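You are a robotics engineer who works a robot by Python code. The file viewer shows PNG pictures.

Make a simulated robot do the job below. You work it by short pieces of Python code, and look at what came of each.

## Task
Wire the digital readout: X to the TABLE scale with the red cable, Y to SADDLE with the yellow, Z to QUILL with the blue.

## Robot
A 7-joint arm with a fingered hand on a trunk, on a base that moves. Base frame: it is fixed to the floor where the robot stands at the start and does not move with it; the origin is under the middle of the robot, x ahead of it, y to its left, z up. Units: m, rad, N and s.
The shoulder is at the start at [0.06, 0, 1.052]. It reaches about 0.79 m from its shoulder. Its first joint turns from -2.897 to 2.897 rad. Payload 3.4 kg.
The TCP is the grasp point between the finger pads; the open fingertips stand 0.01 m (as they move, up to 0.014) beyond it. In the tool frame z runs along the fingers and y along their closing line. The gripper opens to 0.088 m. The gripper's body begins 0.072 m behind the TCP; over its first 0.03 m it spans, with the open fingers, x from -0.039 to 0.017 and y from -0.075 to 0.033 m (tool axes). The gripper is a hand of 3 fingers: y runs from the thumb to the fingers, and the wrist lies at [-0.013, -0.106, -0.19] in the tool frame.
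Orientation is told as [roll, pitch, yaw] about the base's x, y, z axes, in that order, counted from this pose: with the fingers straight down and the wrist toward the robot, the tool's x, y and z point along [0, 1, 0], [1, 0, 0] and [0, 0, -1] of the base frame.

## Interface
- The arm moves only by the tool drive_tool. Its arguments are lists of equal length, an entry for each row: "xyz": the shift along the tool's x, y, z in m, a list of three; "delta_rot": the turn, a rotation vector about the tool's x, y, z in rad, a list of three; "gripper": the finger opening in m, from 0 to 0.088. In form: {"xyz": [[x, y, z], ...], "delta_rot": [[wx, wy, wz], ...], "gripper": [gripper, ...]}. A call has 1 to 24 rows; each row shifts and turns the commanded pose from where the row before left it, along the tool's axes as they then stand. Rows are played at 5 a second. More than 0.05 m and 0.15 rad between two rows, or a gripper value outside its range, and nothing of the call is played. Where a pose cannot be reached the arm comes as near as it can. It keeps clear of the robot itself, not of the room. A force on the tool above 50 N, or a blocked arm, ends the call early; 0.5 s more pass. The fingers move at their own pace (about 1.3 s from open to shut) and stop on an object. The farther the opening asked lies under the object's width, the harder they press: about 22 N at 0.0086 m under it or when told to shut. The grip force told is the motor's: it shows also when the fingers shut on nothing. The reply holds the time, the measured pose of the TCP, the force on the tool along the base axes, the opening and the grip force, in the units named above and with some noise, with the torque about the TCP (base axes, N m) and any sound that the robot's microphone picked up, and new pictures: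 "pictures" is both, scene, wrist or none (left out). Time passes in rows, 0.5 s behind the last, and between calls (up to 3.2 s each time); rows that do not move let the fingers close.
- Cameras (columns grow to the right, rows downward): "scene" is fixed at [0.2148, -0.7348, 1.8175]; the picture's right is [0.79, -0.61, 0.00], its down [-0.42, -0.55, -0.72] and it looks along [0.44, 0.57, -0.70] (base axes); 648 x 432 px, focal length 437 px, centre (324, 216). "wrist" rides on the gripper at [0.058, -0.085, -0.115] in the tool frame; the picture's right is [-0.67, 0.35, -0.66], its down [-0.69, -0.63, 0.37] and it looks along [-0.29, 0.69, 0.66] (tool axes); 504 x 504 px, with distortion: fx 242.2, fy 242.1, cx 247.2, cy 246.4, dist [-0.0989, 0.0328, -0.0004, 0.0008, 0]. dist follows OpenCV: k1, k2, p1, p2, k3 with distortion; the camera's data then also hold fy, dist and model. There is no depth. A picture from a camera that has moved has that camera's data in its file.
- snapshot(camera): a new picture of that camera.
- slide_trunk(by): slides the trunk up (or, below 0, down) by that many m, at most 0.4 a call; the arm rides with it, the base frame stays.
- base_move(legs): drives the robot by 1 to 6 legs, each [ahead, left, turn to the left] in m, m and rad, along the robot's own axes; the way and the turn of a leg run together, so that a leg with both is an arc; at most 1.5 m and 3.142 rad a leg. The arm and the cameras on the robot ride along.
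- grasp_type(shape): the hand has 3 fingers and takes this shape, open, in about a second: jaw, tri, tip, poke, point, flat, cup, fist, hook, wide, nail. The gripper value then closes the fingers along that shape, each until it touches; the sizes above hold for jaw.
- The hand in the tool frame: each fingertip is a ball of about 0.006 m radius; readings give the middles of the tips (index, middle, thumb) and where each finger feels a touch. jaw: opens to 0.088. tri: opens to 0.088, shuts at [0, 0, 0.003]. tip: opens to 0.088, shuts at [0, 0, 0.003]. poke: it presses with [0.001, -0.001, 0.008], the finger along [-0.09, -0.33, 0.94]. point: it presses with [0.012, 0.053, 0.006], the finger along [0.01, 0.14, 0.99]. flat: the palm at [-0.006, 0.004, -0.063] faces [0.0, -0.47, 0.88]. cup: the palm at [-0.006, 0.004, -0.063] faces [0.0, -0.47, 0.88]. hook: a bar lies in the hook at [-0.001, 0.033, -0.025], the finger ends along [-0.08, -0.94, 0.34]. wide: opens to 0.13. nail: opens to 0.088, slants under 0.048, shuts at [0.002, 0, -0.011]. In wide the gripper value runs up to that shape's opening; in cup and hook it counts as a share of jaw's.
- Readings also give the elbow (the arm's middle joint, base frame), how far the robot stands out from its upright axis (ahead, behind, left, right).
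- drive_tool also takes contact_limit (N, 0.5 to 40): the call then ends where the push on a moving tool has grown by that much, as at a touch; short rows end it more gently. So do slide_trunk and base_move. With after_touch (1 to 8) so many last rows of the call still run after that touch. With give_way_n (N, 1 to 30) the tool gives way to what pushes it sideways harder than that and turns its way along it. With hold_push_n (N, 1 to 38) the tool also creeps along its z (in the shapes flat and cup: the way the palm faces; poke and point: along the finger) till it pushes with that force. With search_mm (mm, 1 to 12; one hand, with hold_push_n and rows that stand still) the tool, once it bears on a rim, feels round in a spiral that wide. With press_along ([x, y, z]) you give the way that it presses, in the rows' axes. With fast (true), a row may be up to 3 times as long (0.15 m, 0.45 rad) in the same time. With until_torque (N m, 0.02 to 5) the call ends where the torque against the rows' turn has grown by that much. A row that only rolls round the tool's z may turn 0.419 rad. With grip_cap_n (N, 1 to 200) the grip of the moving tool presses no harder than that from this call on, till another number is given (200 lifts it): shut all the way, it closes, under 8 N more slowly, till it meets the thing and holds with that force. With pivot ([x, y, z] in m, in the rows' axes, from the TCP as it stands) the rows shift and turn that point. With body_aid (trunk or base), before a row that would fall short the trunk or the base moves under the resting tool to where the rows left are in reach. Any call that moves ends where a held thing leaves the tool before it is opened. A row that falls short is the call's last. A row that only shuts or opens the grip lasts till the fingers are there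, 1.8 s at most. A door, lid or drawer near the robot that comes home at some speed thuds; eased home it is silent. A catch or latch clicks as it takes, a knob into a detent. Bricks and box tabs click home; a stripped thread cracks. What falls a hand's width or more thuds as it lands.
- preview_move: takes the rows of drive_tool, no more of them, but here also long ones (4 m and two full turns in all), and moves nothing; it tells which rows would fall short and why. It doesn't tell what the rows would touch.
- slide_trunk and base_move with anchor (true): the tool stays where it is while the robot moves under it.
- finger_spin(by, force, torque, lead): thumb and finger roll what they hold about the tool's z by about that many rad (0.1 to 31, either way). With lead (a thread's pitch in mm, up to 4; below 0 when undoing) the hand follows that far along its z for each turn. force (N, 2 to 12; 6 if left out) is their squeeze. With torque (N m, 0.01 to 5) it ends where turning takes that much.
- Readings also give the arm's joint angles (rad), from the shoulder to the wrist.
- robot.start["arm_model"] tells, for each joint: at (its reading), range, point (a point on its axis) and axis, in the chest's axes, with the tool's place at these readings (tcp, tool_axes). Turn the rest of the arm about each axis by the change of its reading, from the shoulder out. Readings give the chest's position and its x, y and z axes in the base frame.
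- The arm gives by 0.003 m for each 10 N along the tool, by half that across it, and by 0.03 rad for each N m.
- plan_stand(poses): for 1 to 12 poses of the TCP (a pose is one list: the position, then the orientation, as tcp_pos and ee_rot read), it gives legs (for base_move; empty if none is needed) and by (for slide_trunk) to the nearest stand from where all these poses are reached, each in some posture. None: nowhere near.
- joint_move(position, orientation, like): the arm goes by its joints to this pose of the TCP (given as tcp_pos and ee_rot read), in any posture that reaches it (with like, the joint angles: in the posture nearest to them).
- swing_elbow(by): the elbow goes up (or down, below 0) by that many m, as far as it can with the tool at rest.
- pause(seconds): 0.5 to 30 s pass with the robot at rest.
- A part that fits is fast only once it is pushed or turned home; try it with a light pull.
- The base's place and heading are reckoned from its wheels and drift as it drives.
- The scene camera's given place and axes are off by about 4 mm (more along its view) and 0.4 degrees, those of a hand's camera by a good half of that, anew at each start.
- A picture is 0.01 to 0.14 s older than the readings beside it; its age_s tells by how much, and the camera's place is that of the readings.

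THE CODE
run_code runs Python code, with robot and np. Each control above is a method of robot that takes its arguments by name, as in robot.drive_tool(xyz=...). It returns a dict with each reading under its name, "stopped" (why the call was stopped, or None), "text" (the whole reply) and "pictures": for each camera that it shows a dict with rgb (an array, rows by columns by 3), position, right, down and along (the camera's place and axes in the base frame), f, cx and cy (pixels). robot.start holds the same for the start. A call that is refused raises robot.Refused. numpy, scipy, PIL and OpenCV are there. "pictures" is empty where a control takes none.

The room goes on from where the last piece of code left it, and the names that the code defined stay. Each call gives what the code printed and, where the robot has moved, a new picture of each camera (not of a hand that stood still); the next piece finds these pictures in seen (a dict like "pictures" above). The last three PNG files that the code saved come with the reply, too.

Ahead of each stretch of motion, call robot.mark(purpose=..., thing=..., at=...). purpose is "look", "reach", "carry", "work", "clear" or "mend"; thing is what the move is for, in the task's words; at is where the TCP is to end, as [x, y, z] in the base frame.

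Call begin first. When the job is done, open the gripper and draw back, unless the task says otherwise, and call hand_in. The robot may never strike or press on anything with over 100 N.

Request:
begin()

```text
The code runs in /workdir/runs/start0.
time: 0.0
tcp_pos: [0.3845, -0.0357, 1.2953]
ee_rot: [0.001, -0.001, 0.0]
contact_force: [-0.4, -0.1, 0.7]
moment: [-0.02, 0.02, -0.05]
gripper_width: 0.0879
grasp_force: 0.0
shape: jaw
fingertips: [[0.0057, 0.0494, 0.0023], [-0.0096, 0.0496, 0.0028], [0.0, -0.0497, 0.0012]]
joint angles: [0.375, -0.269, 0.105, 1.365, 0.188, 1.415, -0.234]
elbow: [0.0271, 0.0153, 1.3106]
trunk travel left (down, up): [-0.525, 0.065]
robot x, y, heading: [0.0008, -0.0028, 0.001]
stands out: [0.449, 0.245, 0.24, 0.237]
chest position: [-0.0018, 0.0009, 1.0509]
chest axes: [[1.0, 0.0, 0.0007], [0.0, 1.0, -0.0005], [-0.0007, 0.0005, 1.0]]
at 0 s; pictures: scene, wrist
```

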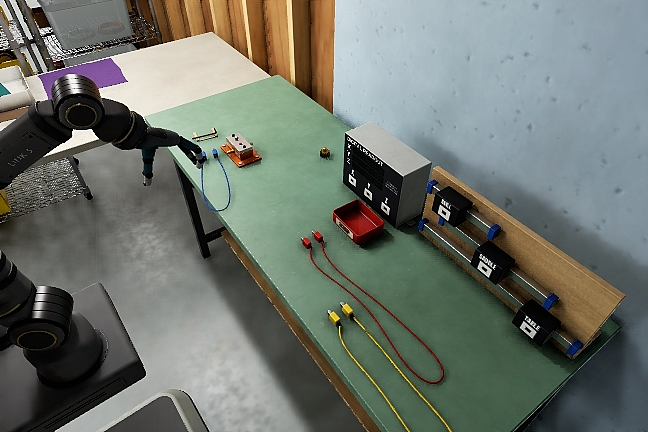

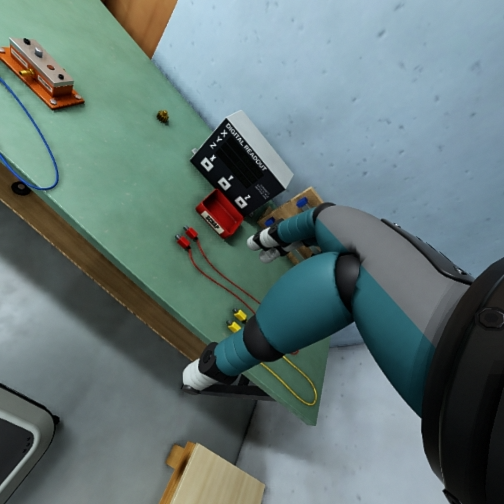

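```python
from PIL import Image
import cv2, os
print(robot.start.keys())
for k,v in robot.start.items():
    if k!='pictures': print(k, v)
P=robot.start['pictures']
for c in P:
    print(c,{k:v for k,v in P[c].items() if k!='rgb'})
def crop(img,x0,y0,x1,y1,s,name):
    im=Image.fromarray(img[y0:y1,x0:x1]).resize(((x1-x0)*s,(y1-y0)*s),Image.BICUBIC); im.save(name)
sc=P['scene']['rgb']
crop(sc,320,110,640,370,4,'a.png')
crop(sc,280,210,470,432,5,'b.png')
crop(sc,170,110,290,230,8,'c.png')
```

```text
dict_keys(['stopped', 'text', 'time', 'tcp_pos', 'ee_rot', 'contact_force', 'moment', 'gripper_width', 'grasp_force', 'shape', 'fingertips', 'joint angles', 'elbow', 'trunk travel left (down, up)', 'robot x, y, heading', 'stands out', 'chest position', 'chest axes', 'pictures', 'arm_model'])
stopped None
text time: 0.0
tcp_pos: [0.3845, -0.0357, 1.2953]
ee_rot: [0.001, -0.001, 0.0]
contact_force: [-0.4, -0.1, 0.7]
moment: [-0.02, 0.02, -0.05]
gripper_width: 0.0879
grasp_force: 0.0
shape: jaw
fingertips: [[0.0057, 0.0494, 0.0023], [-0.0096, 0.0496, 0.0028], [0.0, -0.0497, 0.0012]]
joint angles: [0.375, -0.269, 0.105, 1.365, 0.188, 1.415, -0.234]
elbow: [0.0271, 0.0153, 1.3106]
trunk travel left (down, up): [-0.525, 0.065]
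robot x, y, heading: [0.0008, -0.0028, 0.001]
stands out: [0.449, 0.245, 0.24, 0.237]
chest position: [-0.0018, 0.0009, 1.0509]
chest axes: [[1.0, 0.0, 0.0007], [0.0, 1.0, -0.0005], [-0.0007, 0.0005, 1.0]]
time 0.0
tcp_pos [0.3845, -0.0357, 1.2953]
ee_rot [0.001, -0.001, 0.0]
contact_force [-0.4, -0.1, 0.7]
moment [-0.02, 0.02, -0.05]
gripper_width 0.0879
grasp_force 0.0
shape jaw
fingertips [[0.0057, 0.0494, 0.0023], [-0.0096, 0.0496, 0.0028], [0.0, -0.0497, 0.0012]]
joint angles [0.375, -0.269, 0.105, 1.365, 0.188, 1.415, -0.234]
elbow [0.0271, 0.0153, 1.3106]
trunk travel left (down, up) [-0.525, 0.065]
robot x, y, heading [0.0008, -0.0028, 0.001]
stands out [0.449, 0.245, 0.24, 0.237]
chest position [-0.0018, 0.0009, 1.0509]
chest axes [[1.0, 0.0, 0.0007], [0.0, 1.0, -0.0005], [-0.0007, 0.0005, 1.0]]
arm_model {'at': [0.37594, -0.26878, 0.10524, 1.36467, 0.18832, 1.41633, -0.23353], 'range': [[-2.86234, 2.86234], [-1.46608, 2.05949], [-2.56563, 2.56563], [0.03491, 2.56563], [-2.86234, 2.86234], [-2.00713, 2.00713], [-3.00197, 3.00197]], 'point': [[0.0606, -0.0005, -0.1532], [0.0607, -0.0005, 0.0003], [0.0415, 0.007, 0.0756], [0.0284, 0.016, 0.2604], [0.0992, -0.0017, 0.3361], [0.281, -0.0501, 0.4322], [0.3231, -0.0501, 0.3763]], 'axis': [[-0.0007, 0.0005, -1.0], [0.3671, 0.9302, 0.0002], [-0.2463, 0.097, 0.9643], [0.2708, 0.9622, -0.0276], [0.8605, -0.2291, 0.455], [0.1852, 0.9727, 0.1395], [0.6013, 0.0001, -0.799]], 'slides': [False, False, False, False, False, False, False], 'tcp': [0.3868, -0.0374, 0.2424], 'tool_axes': [[0.0003, 1.0, 0.0004], [1.0, -0.0003, -0.0006], [-0.0006, 0.0004, -1.0]]}
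scene {'position': array([ 0.2148, -0.7348,  1.8175]), 'right': array([ 0.7942, -0.6077,  0.    ]), 'down': array([-0.4243, -0.5545, -0.7159]), 'along': array([ 0.4351,  0.5686, -0.6982]), 'f': 436.7, 'cx': 324.0, 'cy': 216.0, 'age_s': 0.022}
wrist {'position': array([0.2996, 0.0236, 1.4089]), 'right': array([ 0.3475, -0.6699,  0.6561]), 'down': array([-0.6296, -0.6852, -0.3662]), 'along': array([ 0.6948, -0.2858, -0.6599]), 'f': 242.2, 'cx': 247.2, 'cy': 246.4, 'fy': 242.1, 'dist': array([-0.0989,  0.0328, -0.0004,  0.0008,  0.    ]), 'model': 'radial', 'age_s': 0.023}
at 0 s; pictures: a.png, b.png, c.png
```

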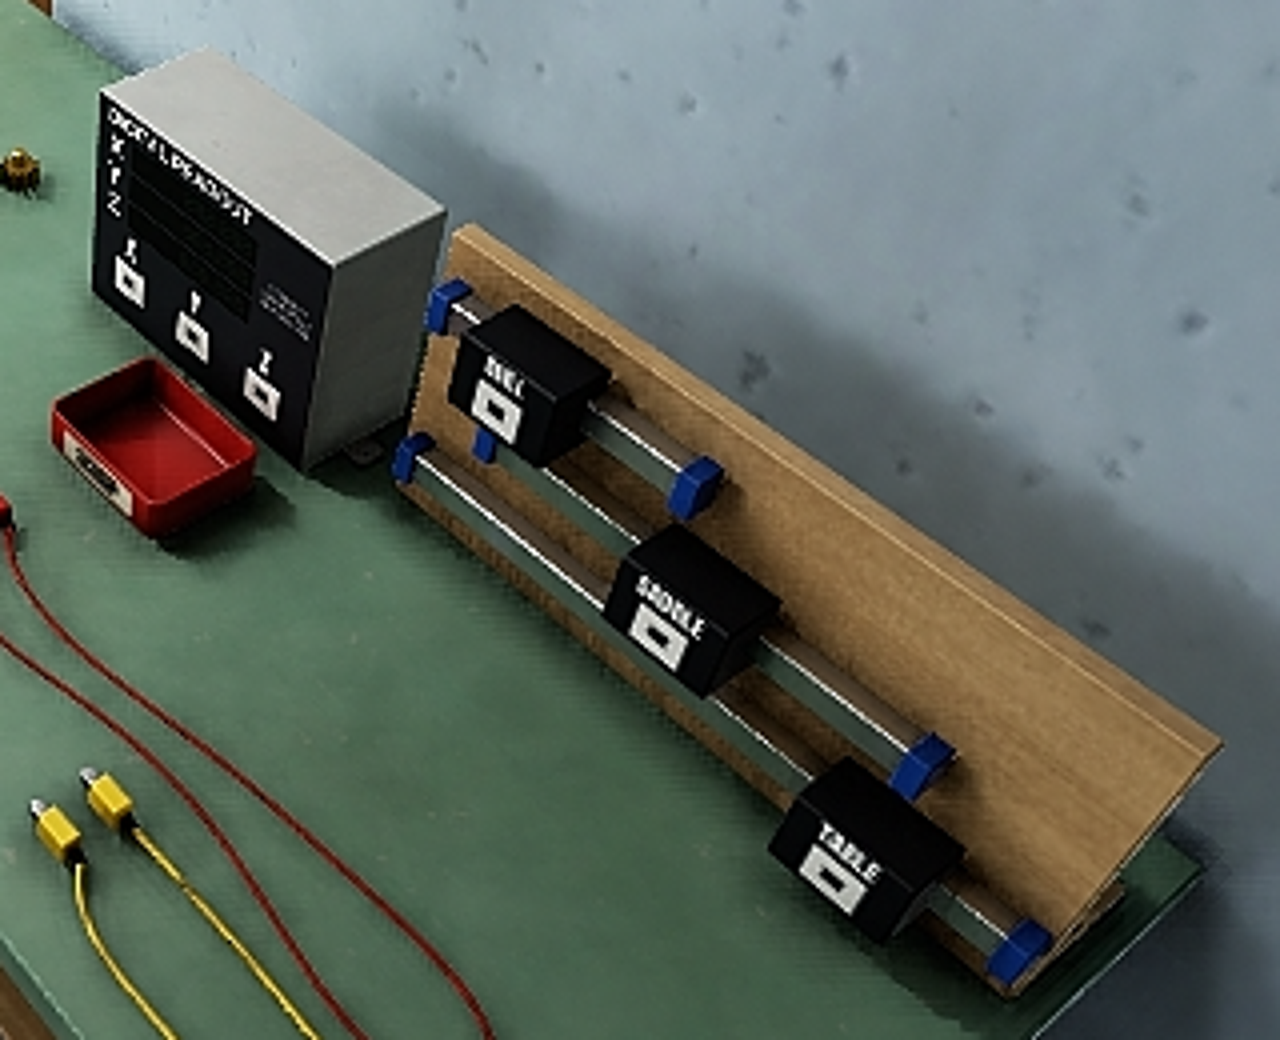

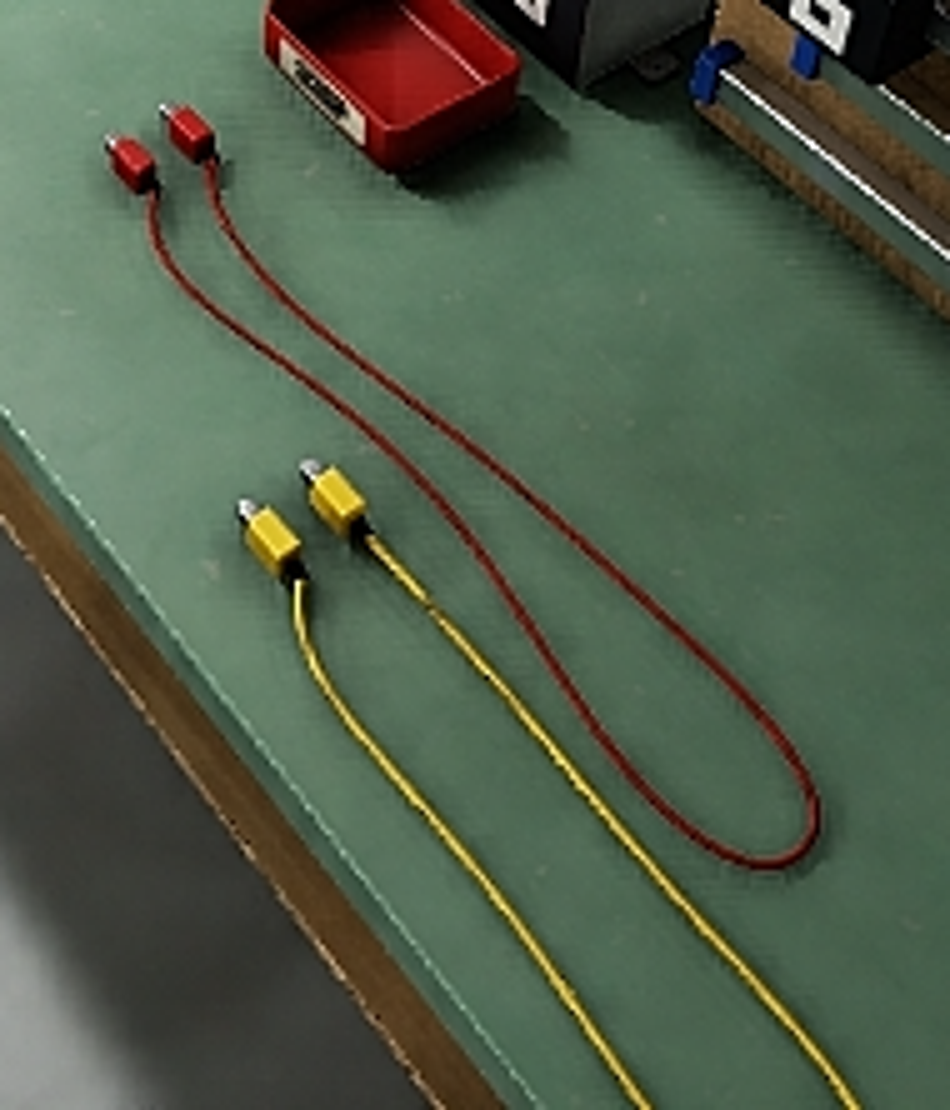

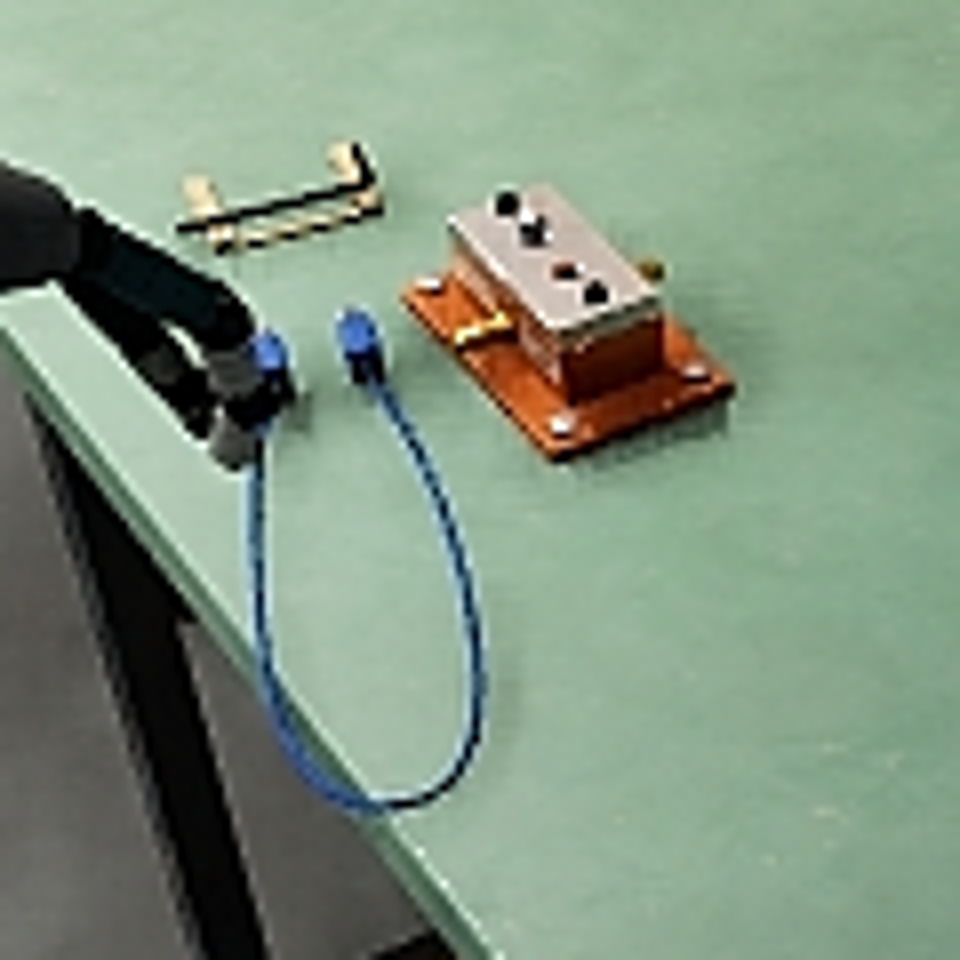

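```python
wr=P['wrist']['rgb']
crop(wr,160,100,340,280,6,'a.png')
crop(wr,160,210,340,430,5,'b.png')
crop(wr,0,20,120,220,5,'c.png')
```

```text
at 0 s; pictures: a.png, b.png, c.png
```

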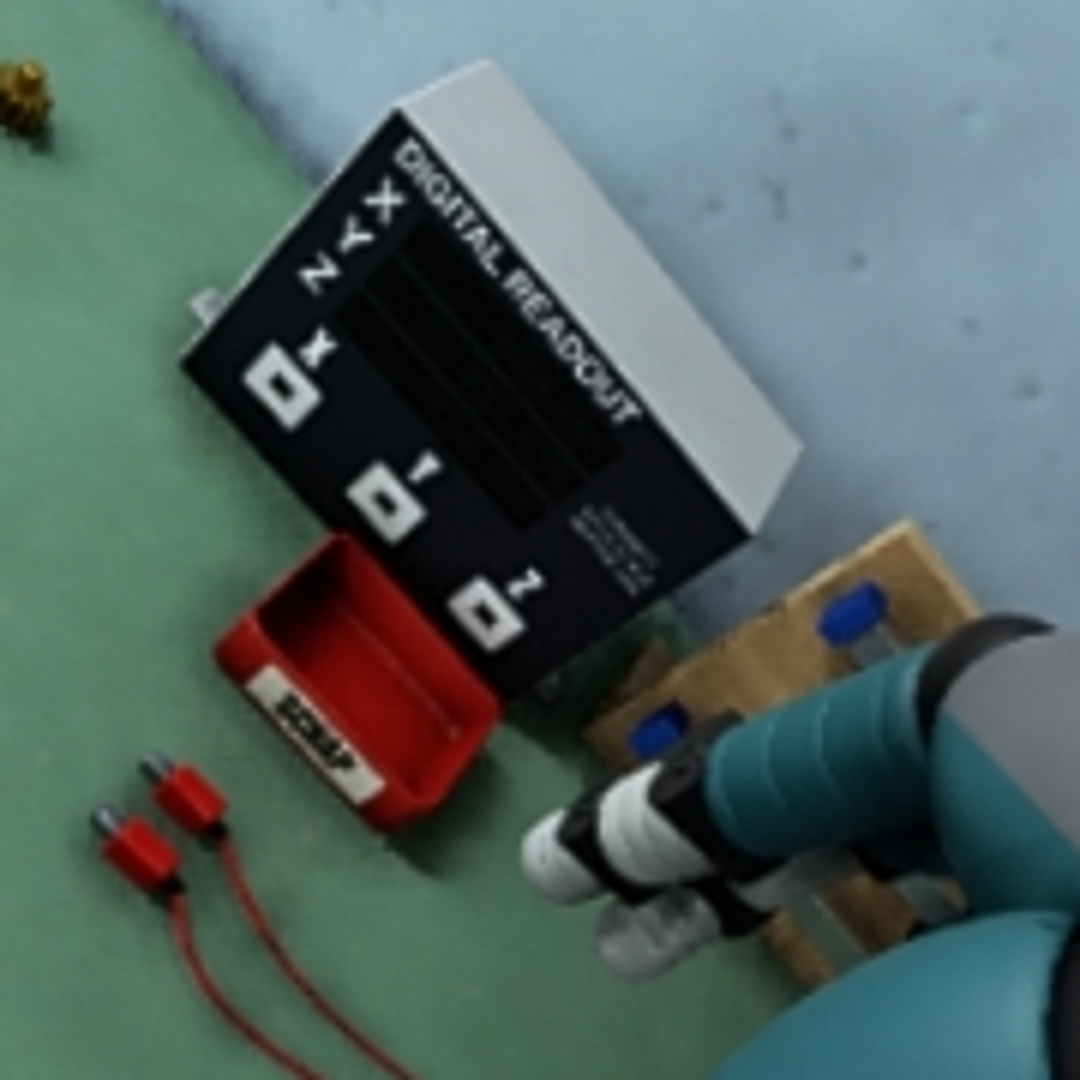

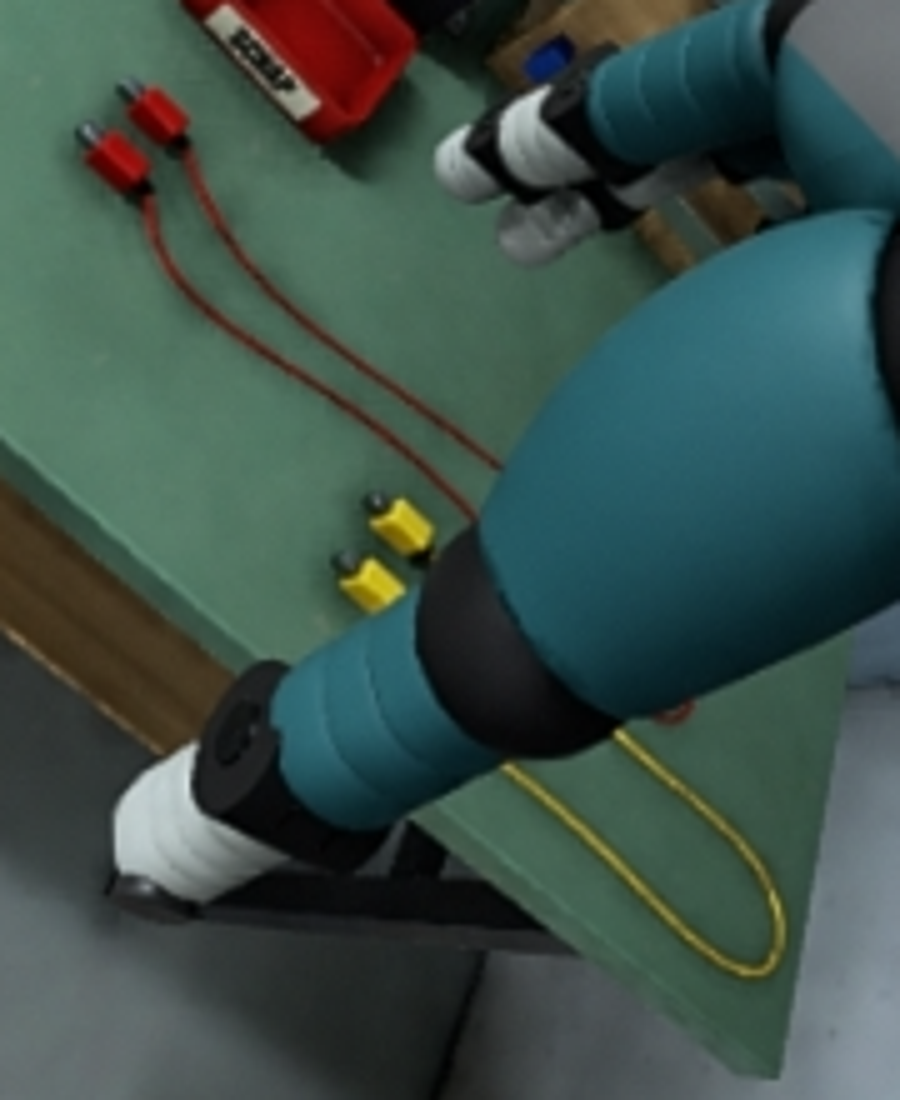

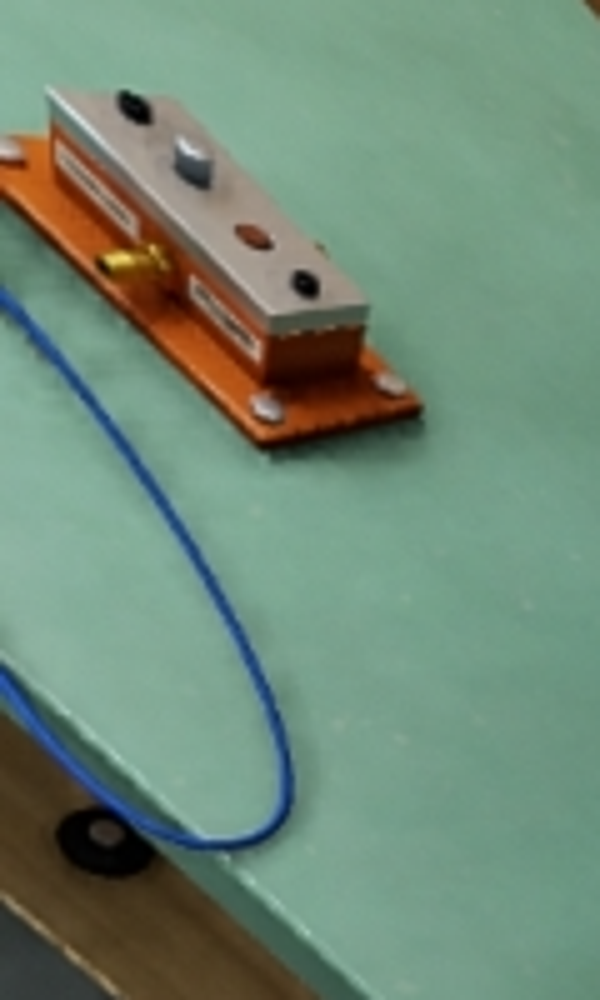

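```python
np.set_printoptions(precision=4,suppress=True,linewidth=150)
def ray(c,u,v):
    if 'dist' in c and c['dist'] is not None:
        K=np.array([[c['f'],0,c['cx']],[0,c.get('fy',c['f']),c['cy']],[0,0,1.]])
        p=cv2.undistortPointsIter(np.array([[[u,v]]],float),K,np.array(c['dist'],float),None,None,(3,100,1e-9))[0,0]
    else: p=[(u-c['cx'])/c['f'],(v-c['cy'])/c['f']]
    d=p[0]*np.array(c['right'])+p[1]*np.array(c['down'])+np.array(c['along'])
    return np.array(c['position'],float),d/np.linalg.norm(d)
def proj(c,X):
    X=np.atleast_2d(X)-np.array(c['position'])
    x=X@c['right'];y=X@c['down'];z=X@c['along']
    x=x/z;y=y/z
    if 'dist' in c and c['dist'] is not None:
        k1,k2,p1,p2,k3=c['dist'];r2=x*x+y*y
        s=1+k1*r2+k2*r2*r2+k3*r2**3
        x,y=x*s+2*p1*x*y+p2*(r2+2*x*x), y*s+p1*(r2+2*y*y)+2*p2*x*y
    return np.c_[c['f']*x+c['cx'],c.get('fy',c['f'])*y+c['cy']]
def tri(*obs):
    A=np.zeros((3,3));b=np.zeros(3);rs=[]
    for c,u,v in obs:
        o,d=ray(c,u,v);M=np.eye(3)-np.outer(d,d);A+=M;b+=M@o;rs.append((o,M))
    X=np.linalg.solve(A,b)
    return X,np.array([np.linalg.norm(M@(X-o)) for o,M in rs])
def onz(c,u,v,z):
    o,d=ray(c,u,v);return o+d*(z-o[2])/d[2]
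S0=P['scene'];W0=P['wrist']
def cc(x0,y0,s): return lambda u,v:(x0+(u+.5)/s-.5,y0+(v+.5)/s-.5)
sa=cc(320,110,4);sb=cc(280,210,5);scc=cc(170,110,8)
wa=cc(160,100,6);wb=cc(160,210,5);wc=cc(0,20,5)
pairs={'X':(sa(130,282),wa(283,386)),'Y':(sa(193,338),wa(386,503)),'Z':(sa(262,394),wa(486,614)),
'TLfront':(sa(101,93),wa(397,108)),'TRfront':(sa(333,266),wa(753,535)),'TRback':(sa(446,209),wa(803,447)),'TLback':(sa(211,47),wa(487,59)),
'BLfront':(sa(92,288),wa(181,360)),'BRfront':(sa(303,470),wa(503,702)),
'red1':(sb(132,163),wb(117,160)),'red2':(sb(190,132),wb(158,114)),'yel1':(sb(272,540),wb(372,585)),'yel2':(sb(337,497),wb(402,526)),
'gear':(sa(20,168),wa(22,92)),'orange corner':(scc(553,458),wc(262,445)),'orange corner2':(scc(735,388),wc(422,408)),
'bluecap1':(sa(448,305),wa(853,612)),'bluecap2':(sa(410,455),wa(657,733)),'boardTL':(sa(468,225),wa(908,520)),
'trayFR':(sa(150,505),wa(392,800)),'trayBL':(sa(152,360),wa(338,535)),'trayBR':(sa(256,450),wa(502,712)),'trayFL':(sa(53,410),wa(215,648))}
for k,(a,b) in pairs.items():
    X,e=tri((S0,*a),(W0,*b));print(k,X,e)
```

```text
X [0.9463 0.0724 0.9202] [0.0002 0.0002]
Y [ 0.9421 -0.0088  0.92  ] [0.0007 0.0007]
Z [ 0.9395 -0.0892  0.9213] [0.0002 0.0002]
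TLfront [0.9487 0.12   1.0735] [0.0005 0.0005]
TRfront [ 0.9384 -0.1376  1.0761] [0.0003 0.0003]
TRback [ 1.0461 -0.14    1.0764] [0.0011 0.0011]
TLback [1.0594 0.1187 1.0726] [0.0008 0.0008]
BLfront [0.948  0.121  0.8807] [0. 0.]
BRfront [ 0.9424 -0.1378  0.8813] [0.003 0.003]
red1 [ 0.6852 -0.0346  0.8908] [0.0008 0.0008]
red2 [ 0.7263 -0.0353  0.8908] [0.0006 0.0006]
yel1 [ 0.594  -0.279   0.8911] [0.0006 0.0006]
yel2 [ 0.6338 -0.2802  0.8924] [0.0013 0.0013]
gear [0.995  0.2811 0.8903] [0.0001 0.0001]
orange corner [0.7103 0.4005 0.8809] [0.0016 0.0016]
orange corner2 [0.8026 0.401  0.877 ] [0.0009 0.0009]
bluecap1 [ 0.9718 -0.2106  1.0743] [0.0007 0.0007]
bluecap2 [ 0.9679 -0.2097  0.9339] [0.001 0.001]
boardTL [ 0.9994 -0.1929  1.1169] [0.001 0.001]
trayFR [ 0.8105 -0.1115  0.8994] [0.0021 0.0021]
trayBL [ 0.9061 -0.0023  0.911 ] [0.0002 0.0002]
trayBR [ 0.8964 -0.1287  0.9183] [0.0008 0.0008]
trayFL [0.8097 0.0044 0.8971] [0.0092 0.0092]
at 0 s; pictures: none, as the robot has not moved
```

```python
def avg(cam,n=8):
    ims=[];
    for i in range(n):
        r=robot.snapshot(camera=cam); c=r['pictures'][cam]; ims.append(c['rgb'].astype(float))
    c=dict(c); c['rgb']=np.clip(np.mean(ims,0),0,255).astype(np.uint8); return c
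S1=avg('scene',6);W1=avg('wrist',6)
print(robot.snapshot(camera='scene')['text'])
ZT=0.88
# top-down rectification at table height
def rect(c,z,x0,x1,y0,y1,res):
    xs=np.arange(x1,x0,-res);ys=np.arange(y1,y0,-res)
    X,Y=np.meshgrid(xs,ys,indexing='ij')
    uv=proj(c,np.c_[X.ravel(),Y.ravel(),np.full(X.size,z)]).reshape(*X.shape,2).astype(np.float32)
    return cv2.remap(c['rgb'],uv[...,0],uv[...,1],cv2.INTER_CUBIC)
def grid(im,x0,x1,y0,y1,res,step=0.1):
    im=im.copy()
    for x in np.arange(np.ceil(x0/step)*step,x1,step):
        r=int((x1-x)/res);cv2.line(im,(0,r),(im.shape[1],r),(255,255,255),1);cv2.putText(im,'%.2f'%x,(2,r-2),0,0.45,(255,255,0),1)
    for y in np.arange(np.ceil(y0/step)*step,y1,step):
        r=int((y1-y)/res);cv2.line(im,(r,0),(r,im.shape[0]),(255,255,255),1);cv2.putText(im,'%.2f'%y,(r+2,12),0,0.45,(255,255,0),1)
    return im
b=(0.4,1.2,-0.9,0.95,0.00125)
Image.fromarray(grid(rect(S1,0.884,*b),*b)).save('a.png')
Image.fromarray(grid(rect(W1,0.884,*b),*b)).save('b.png')
crop(W1['rgb'],245,175,280,210,20,'c.png')
```

```text
taken
at 0 s; pictures: a.png, b.png, c.png
```

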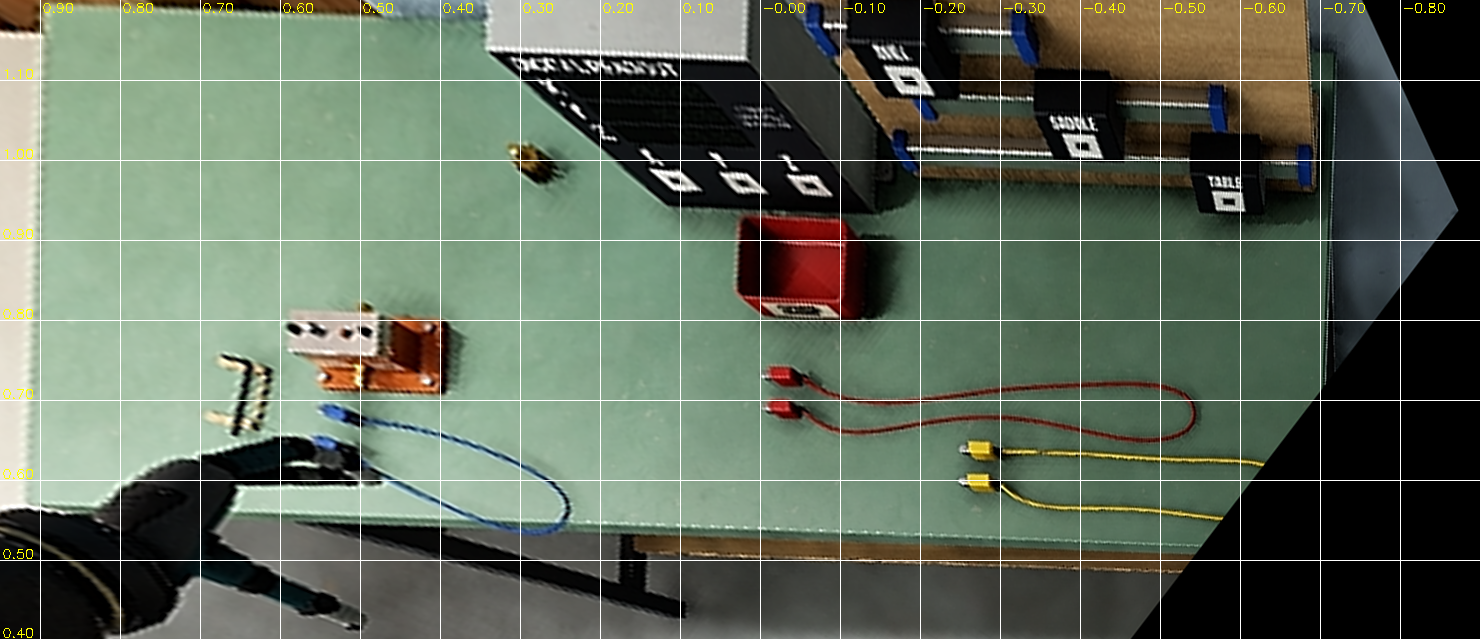

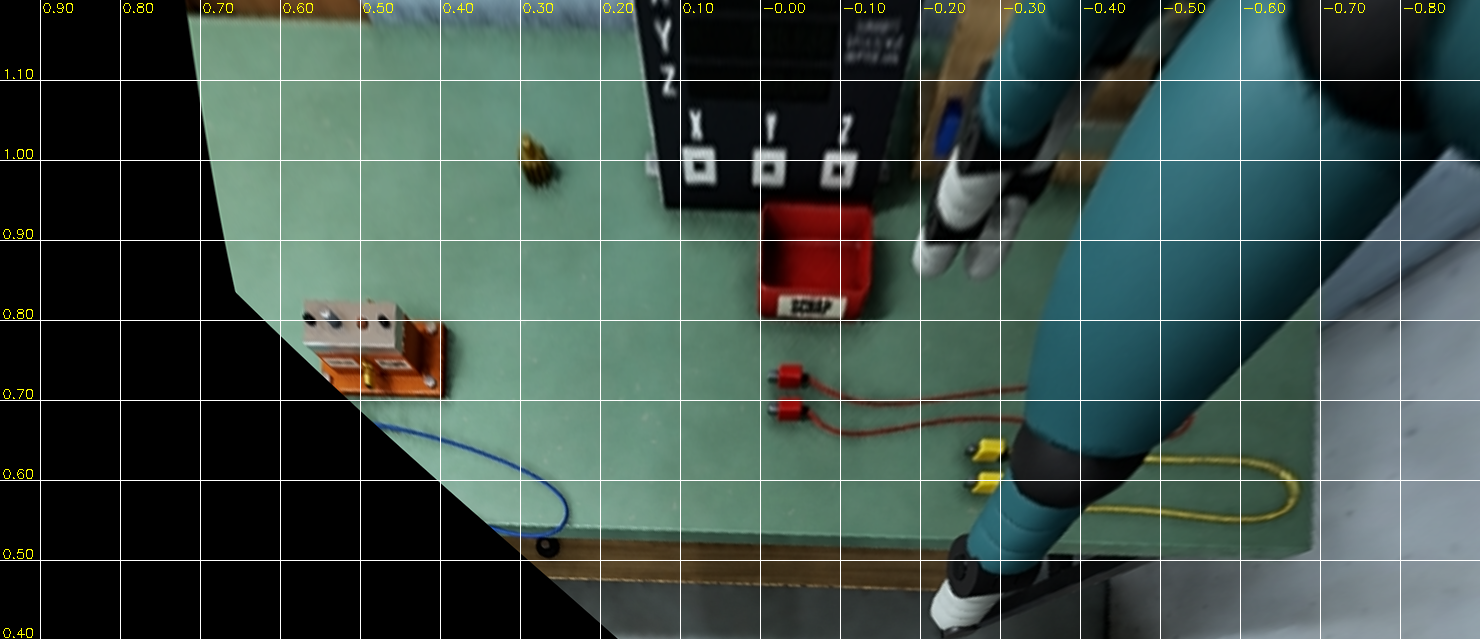

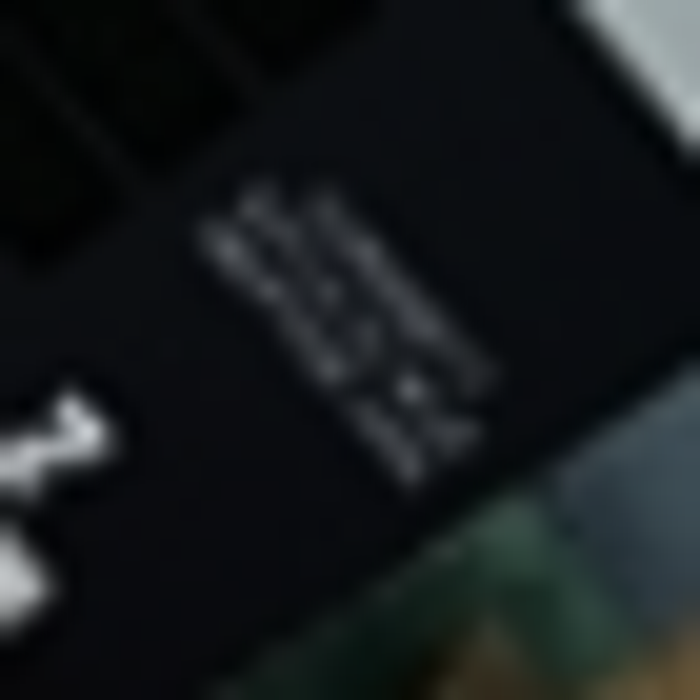

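```python
from scipy.spatial.transform import Rotation as Rot
from scipy.optimize import least_squares
AM=robot.start['arm_model']
Q0=np.array(AM['at']);QR=np.array(AM['range']);JP=np.array(AM['point']);JA=np.array(AM['axis']);JA/=np.linalg.norm(JA,axis=1)[:,None]
R0=np.array([[0,1,0],[1,0,0],[0,0,-1.]]).T
def rpy2R(r): return Rot.from_euler('xyz',r).as_matrix()@R0
def R2rpy(R): return Rot.from_matrix(R@R0.T).as_euler('xyz')
def fk(q,full=False):
    R=np.eye(3);t=np.zeros(3);pts=[]
    for i in range(7):
        pts.append(R@JP[i]+t)
        Ri=Rot.from_rotvec(JA[i]*(q[i]-Q0[i])).as_matrix()
        t=t+R@(JP[i]-Ri@JP[i]);R=R@Ri
    p=R@np.array(AM['tcp'])+t;Rt=R@np.array(AM['tool_axes']).T
    return (p,Rt,np.array(pts)) if full else (p,Rt)
p,R,pts=fk(Q0,True);ch=np.array(robot.start['chest position'])
im=cv2.resize(S1['rgb'][40:432,0:260],None,fx=3,fy=3,interpolation=cv2.INTER_CUBIC)
for X in list(pts+ch)+[W0['position'],p+ch]:
    u,v=proj(S1,X)[0];cv2.circle(im,(int(u*3+1),int((v-40)*3+1)),4,(255,0,0),1)
Image.fromarray(im).save('a.png')
for z in (0.2,0.25,0.3,0.35):
    print(z,[onz(S1,u,v,z) for u,v in [(100,283),(145,372),(60,425)]])
# vertical plane rectification
def rectv(c,o,eu,ev,w,h,res):
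    us=np.arange(-w/2,w/2,res);vs=np.arange(-h/2,h/2,res)
    V,U=np.meshgrid(vs,us,indexing='ij')
    X=np.array(o)+U.reshape(-1,1)*np.array(eu)+V.reshape(-1,1)*np.array(ev)
    uv=proj(c,X).reshape(*U.shape,2).astype(np.float32)
    return cv2.remap(c['rgb'],uv[...,0],uv[...,1],cv2.INTER_CUBIC)
yw=np.radians(-2.1);EU=np.array([np.cos(yw),np.sin(yw),0]);EL=np.array([-np.sin(yw),np.cos(yw),0]);EZ=np.array([0,0,1.])
Image.fromarray(rectv(S1,[0.932,-0.28,0.99],-EL,-EZ,0.9,0.28,0.0006)).save('b.png')
for n,(u,v) in {'Q':sa(497,411),'S':sa(657,637),'T':sa(832,878)}.items():
    o,d=ray(S1,u,v)
    for off in (0,-0.01,-0.02):
        t=((np.array([0.942,-0.009,0])+off*EU-o)@EU)/(d@EU);print(n,off,o+t*d)
```

```text
0.2 [array([0.14  , 0.8571, 0.2   ]), array([0.1436, 0.3158, 0.2   ]), array([-0.1707,  0.3073,  0.2   ])]
0.25 [array([0.1423, 0.8079, 0.25  ]), array([0.1458, 0.2833, 0.25  ]), array([-0.1588,  0.2751,  0.25  ])]
0.3 [array([0.1446, 0.7587, 0.3   ]), array([0.148 , 0.2509, 0.3   ]), array([-0.1469,  0.2429,  0.3   ])]
0.35 [array([0.1469, 0.7095, 0.35  ]), array([0.1502, 0.2184, 0.35  ]), array([-0.135 ,  0.2107,  0.35  ])]
Q 0 [ 0.9317 -0.2911  1.0618]
Q -0.01 [ 0.9214 -0.2975  1.0725]
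Q -0.02 [ 0.9112 -0.3038  1.0833]
S 0 [ 0.9262 -0.4406  0.9897]
S -0.01 [ 0.916  -0.4448  1.0015]
S -0.02 [ 0.9059 -0.449   1.0133]
T 0 [ 0.9207 -0.5911  0.9207]
T -0.01 [ 0.9106 -0.5931  0.9335]
T -0.02 [ 0.9005 -0.5952  0.9463]
at 0 s; pictures: a.png, b.png
```

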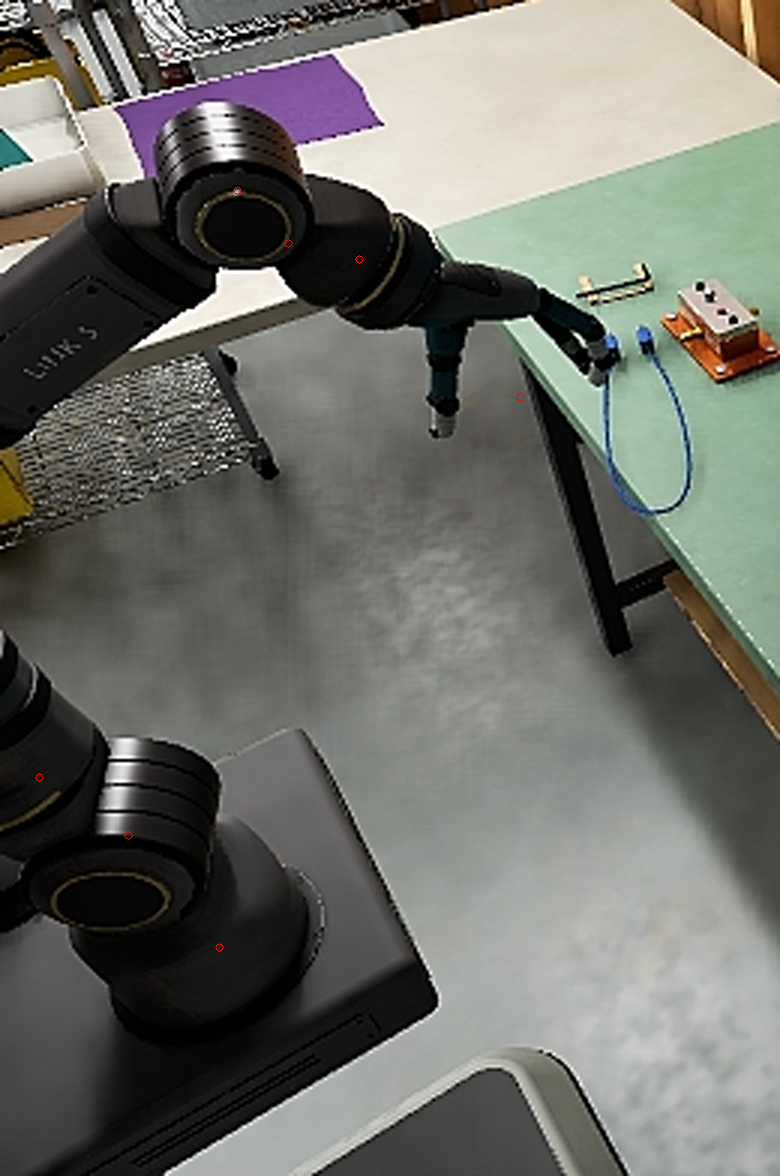

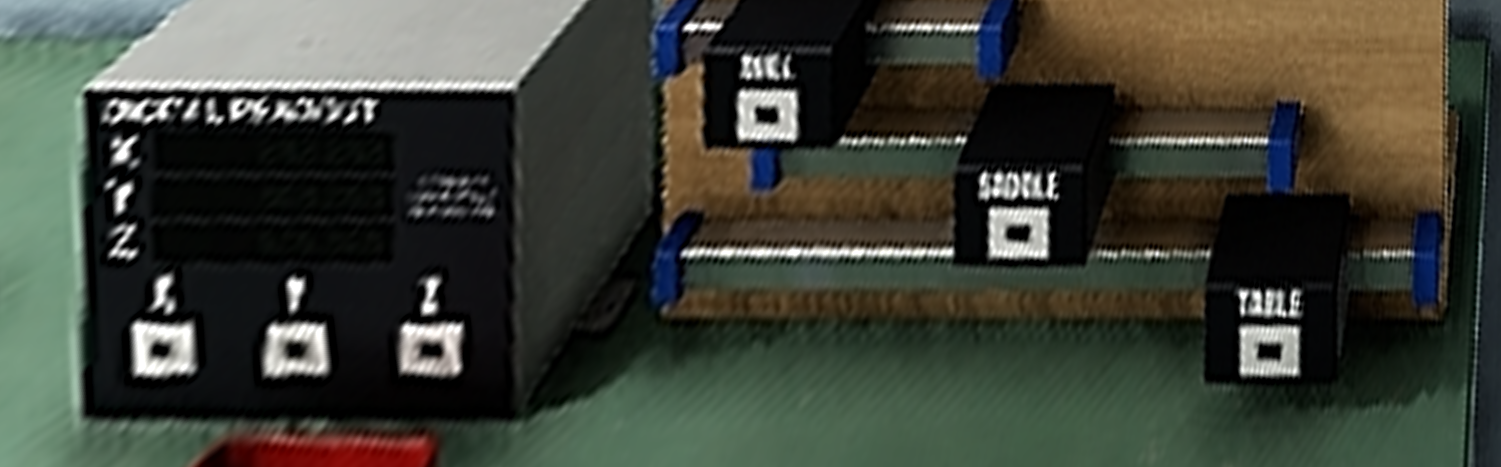

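```python
def Rplug(yaw,th):
    # plug points along heading yaw; fingers lean toward the plug's tip by th; tool y = right of the plug
    a=np.array([np.cos(yaw),np.sin(yaw),0]);b=np.array([np.sin(yaw),-np.cos(yaw),0]);c=np.array([0,0,-1.])
    return np.c_[a*np.cos(th)-c*np.sin(th),b,a*np.sin(th)+c*np.cos(th)]
def ik(p,R,chest,q0,hd=0,w=0.002):
    Rc=Rot.from_euler('z',hd).as_matrix();pl=Rc.T@(np.array(p)-chest);Rl=Rc.T@R
    def f(q):
        a,B=fk(q);return np.r_[a-pl,0.2*Rot.from_matrix(B@Rl.T).as_rotvec(),w*(q-q0)]
    s=least_squares(f,np.clip(q0,QR[:,0]+.06,QR[:,1]-.06),bounds=(QR[:,0]+.05,QR[:,1]-.05))
    return s.x,np.linalg.norm(s.fun[:6])
th=np.radians(33)
poses={'r1':([0.685,-0.037,0.894],88),'X':([0.93,0.072,0.923],-2),'r2':([0.726,-0.037,0.894],88),'T':([0.905,-0.591,0.923],-2),
'y1':([0.634,-0.28,0.894],88),'Y':([0.926,-0.009,0.923],-2),'y2':([0.594,-0.28,0.894],88),'S':([0.91,-0.44,0.993],-2),
'b':([0.68,0.52,0.894],80),'Z':([0.923,-0.089,0.923],-2),'Q':([0.916,-0.29,1.063],-2)}
for chest in ([0.28,-0.12,1.05],[0.28,0.05,1.05],[0.28,-0.25,1.05]):
    print(chest);q=Q0
    for k,(p,y) in poses.items():
        q,e=ik(p,Rplug(np.radians(y),th),np.array(chest),Q0);pts=fk(q,True)[2]+chest
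        print(k,q.round(2),round(e,4),'elbow',pts[3].round(2),'wrist',pts[5].round(2))
```

```text
[0.28, -0.12, 1.05]
r1 [ 0.21  0.13  0.09  2.52  1.87  0.53 -1.63] 0.0069 elbow [ 0.41 -0.13  1.3 ] wrist [ 0.58 -0.15  1.05]
X [-0.72  1.25 -0.53  0.58 -0.34  1.33  2.43] 0.0001 elbow [0.54 0.04 1.1 ] wrist [0.82 0.18 1.08]
r2 [ 0.13  0.22  0.04  2.39  1.89  0.51 -1.62] 0.0002 elbow [ 0.43 -0.13  1.3 ] wrist [ 0.62 -0.15  1.05]
T [ 0.63  1.4  -0.32  0.25  0.01  0.69  1.25] 0.0041 elbow [ 0.55 -0.28  1.06] wrist [ 0.79 -0.48  1.07]
y1 [ 0.92  0.35 -0.05  2.19  1.12  1.   -1.58] 0.0001 elbow [ 0.41 -0.22  1.28] wrist [ 0.52 -0.39  1.05]
Y [-0.8   1.04 -0.69  1.09 -0.29  1.01  2.39] 0.0001 elbow [0.52 0.03 1.16] wrist [0.82 0.1  1.08]
y2 [ 0.96  0.3  -0.12  2.27  1.08  1.05 -1.65] 0.0001 elbow [ 0.4  -0.21  1.29] wrist [ 0.48 -0.39  1.05]
S [-0.01  0.87 -0.76  1.18  0.18  0.52  1.35] 0.0001 elbow [ 0.56 -0.14  1.2 ] wrist [ 0.8  -0.33  1.15]
b [-1.24  1.46 -0.39  0.24 -0.29  0.84  1.82] 0.0095 elbow [0.44 0.12 1.05] wrist [0.55 0.41 1.04]
Z [-0.85  1.02 -0.92  1.32 -0.08  0.79  2.2 ] 0.0001 elbow [0.52 0.04 1.17] wrist [0.81 0.02 1.08]
Q [-0.33  0.61 -0.69  1.3  -0.31  0.76  1.82] 0.0001 elbow [ 0.51 -0.09  1.25] wrist [ 0.81 -0.18  1.22]
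[0.28, 0.05, 1.05]
r1 [ 0.7   0.3   0.01  2.27  1.31  0.83 -1.54] 0.0001 elbow [ 0.42 -0.02  1.29] wrist [ 0.58 -0.15  1.05]
X [-0.81  1.03 -0.91  1.29 -0.08  0.78  2.18] 0.0001 elbow [0.52 0.2  1.17] wrist [0.82 0.18 1.08]
r2 [ 0.7   0.39  0.08  2.13  1.29  0.78 -1.44] 0.0001 elbow [ 0.44 -0.03  1.28] wrist [ 0.62 -0.15  1.05]
T [ 0.81  1.47 -0.35  0.24  0.15  0.37  1.08] 0.1034 elbow [ 0.51 -0.15  1.04] wrist [ 0.72 -0.39  1.04]
y1 [ 1.26  0.8   0.12  1.43  0.79  1.23 -1.33] 0.0 elbow [ 0.41 -0.15  1.21] wrist [ 0.52 -0.39  1.05]
Y [-0.77  1.05 -1.06  1.42  0.16  0.62  1.92] 0.0001 elbow [0.53 0.19 1.16] wrist [0.82 0.1  1.08]
y2 [ 1.31  0.75  0.08  1.52  0.79  1.27 -1.42] 0.0 elbow [ 0.39 -0.14  1.22] wrist [ 0.48 -0.39  1.05]
S [ 0.65  1.3  -0.29  0.24  0.01  0.74  1.2 ] 0.0214 elbow [ 0.54 -0.12  1.09] wrist [ 0.78 -0.31  1.13]
b [-0.73  0.7   0.41  1.68 -1.63  0.62  2.68] 0.0003 elbow [0.47 0.19 1.23] wrist [0.56 0.43 1.05]
Z [-0.62  1.05 -1.07  1.45  0.3   0.5   1.68] 0.0001 elbow [0.55 0.16 1.17] wrist [0.81 0.02 1.08]
Q [ 0.19  0.83 -0.56  0.9   0.    0.74  1.37] 0.0001 elbow [ 0.54 -0.01  1.21] wrist [ 0.81 -0.18  1.22]
[0.28, -0.25, 1.05]
r1 [ 0.46  0.25  0.88  2.47  0.01 -0.31  0.55] 0.0001 elbow [ 0.43 -0.27  1.3 ] wrist [ 0.58 -0.15  1.05]
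X [-0.79  1.42 -0.45  0.24 -0.39  1.42  2.51] 0.048 elbow [ 0.54 -0.08  1.06] wrist [0.77 0.13 1.07]
r2 [ 0.46  0.39  0.85  2.32  0.11 -0.25  0.34] 0.0001 elbow [ 0.46 -0.28  1.28] wrist [ 0.62 -0.15  1.05]
T [ 0.02  1.02 -0.8   1.21  0.39  0.38  1.24] 0.0001 elbow [ 0.57 -0.28  1.17] wrist [ 0.79 -0.48  1.08]
y1 [ 0.6   0.13 -0.06  2.52  1.38  0.81 -1.6 ] 0.0102 elbow [ 0.4  -0.29  1.3 ] wrist [ 0.54 -0.4   1.05]
Y [-0.7   1.41 -0.48  0.24 -0.37  1.49  2.43] 0.011 elbow [ 0.55 -0.09  1.06] wrist [0.8  0.09 1.07]
y2 [ 0.66  0.14 -0.12  2.52  1.22  0.92 -1.58] 0.0307 elbow [ 0.39 -0.3   1.3 ] wrist [ 0.52 -0.42  1.04]
S [-0.49  0.83 -1.02  1.44  0.14  0.55  1.6 ] 0.0001 elbow [ 0.53 -0.18  1.21] wrist [ 0.8  -0.33  1.15]
b [-1.28  1.51 -0.39  0.24 -0.4   0.59  1.97] 0.1082 elbow [ 0.43 -0.    1.03] wrist [0.53 0.29 1.02]
Z [-0.79  1.11 -0.6   0.89 -0.33  1.16  2.44] 0.0001 elbow [ 0.53 -0.09  1.14] wrist [0.81 0.02 1.08]
Q [-0.45  0.56 -0.45  1.29 -0.6   0.99  2.17] 0.0001 elbow [ 0.5  -0.19  1.25] wrist [ 0.81 -0.18  1.22]
at 0 s; pictures: none, as the robot has not moved
```

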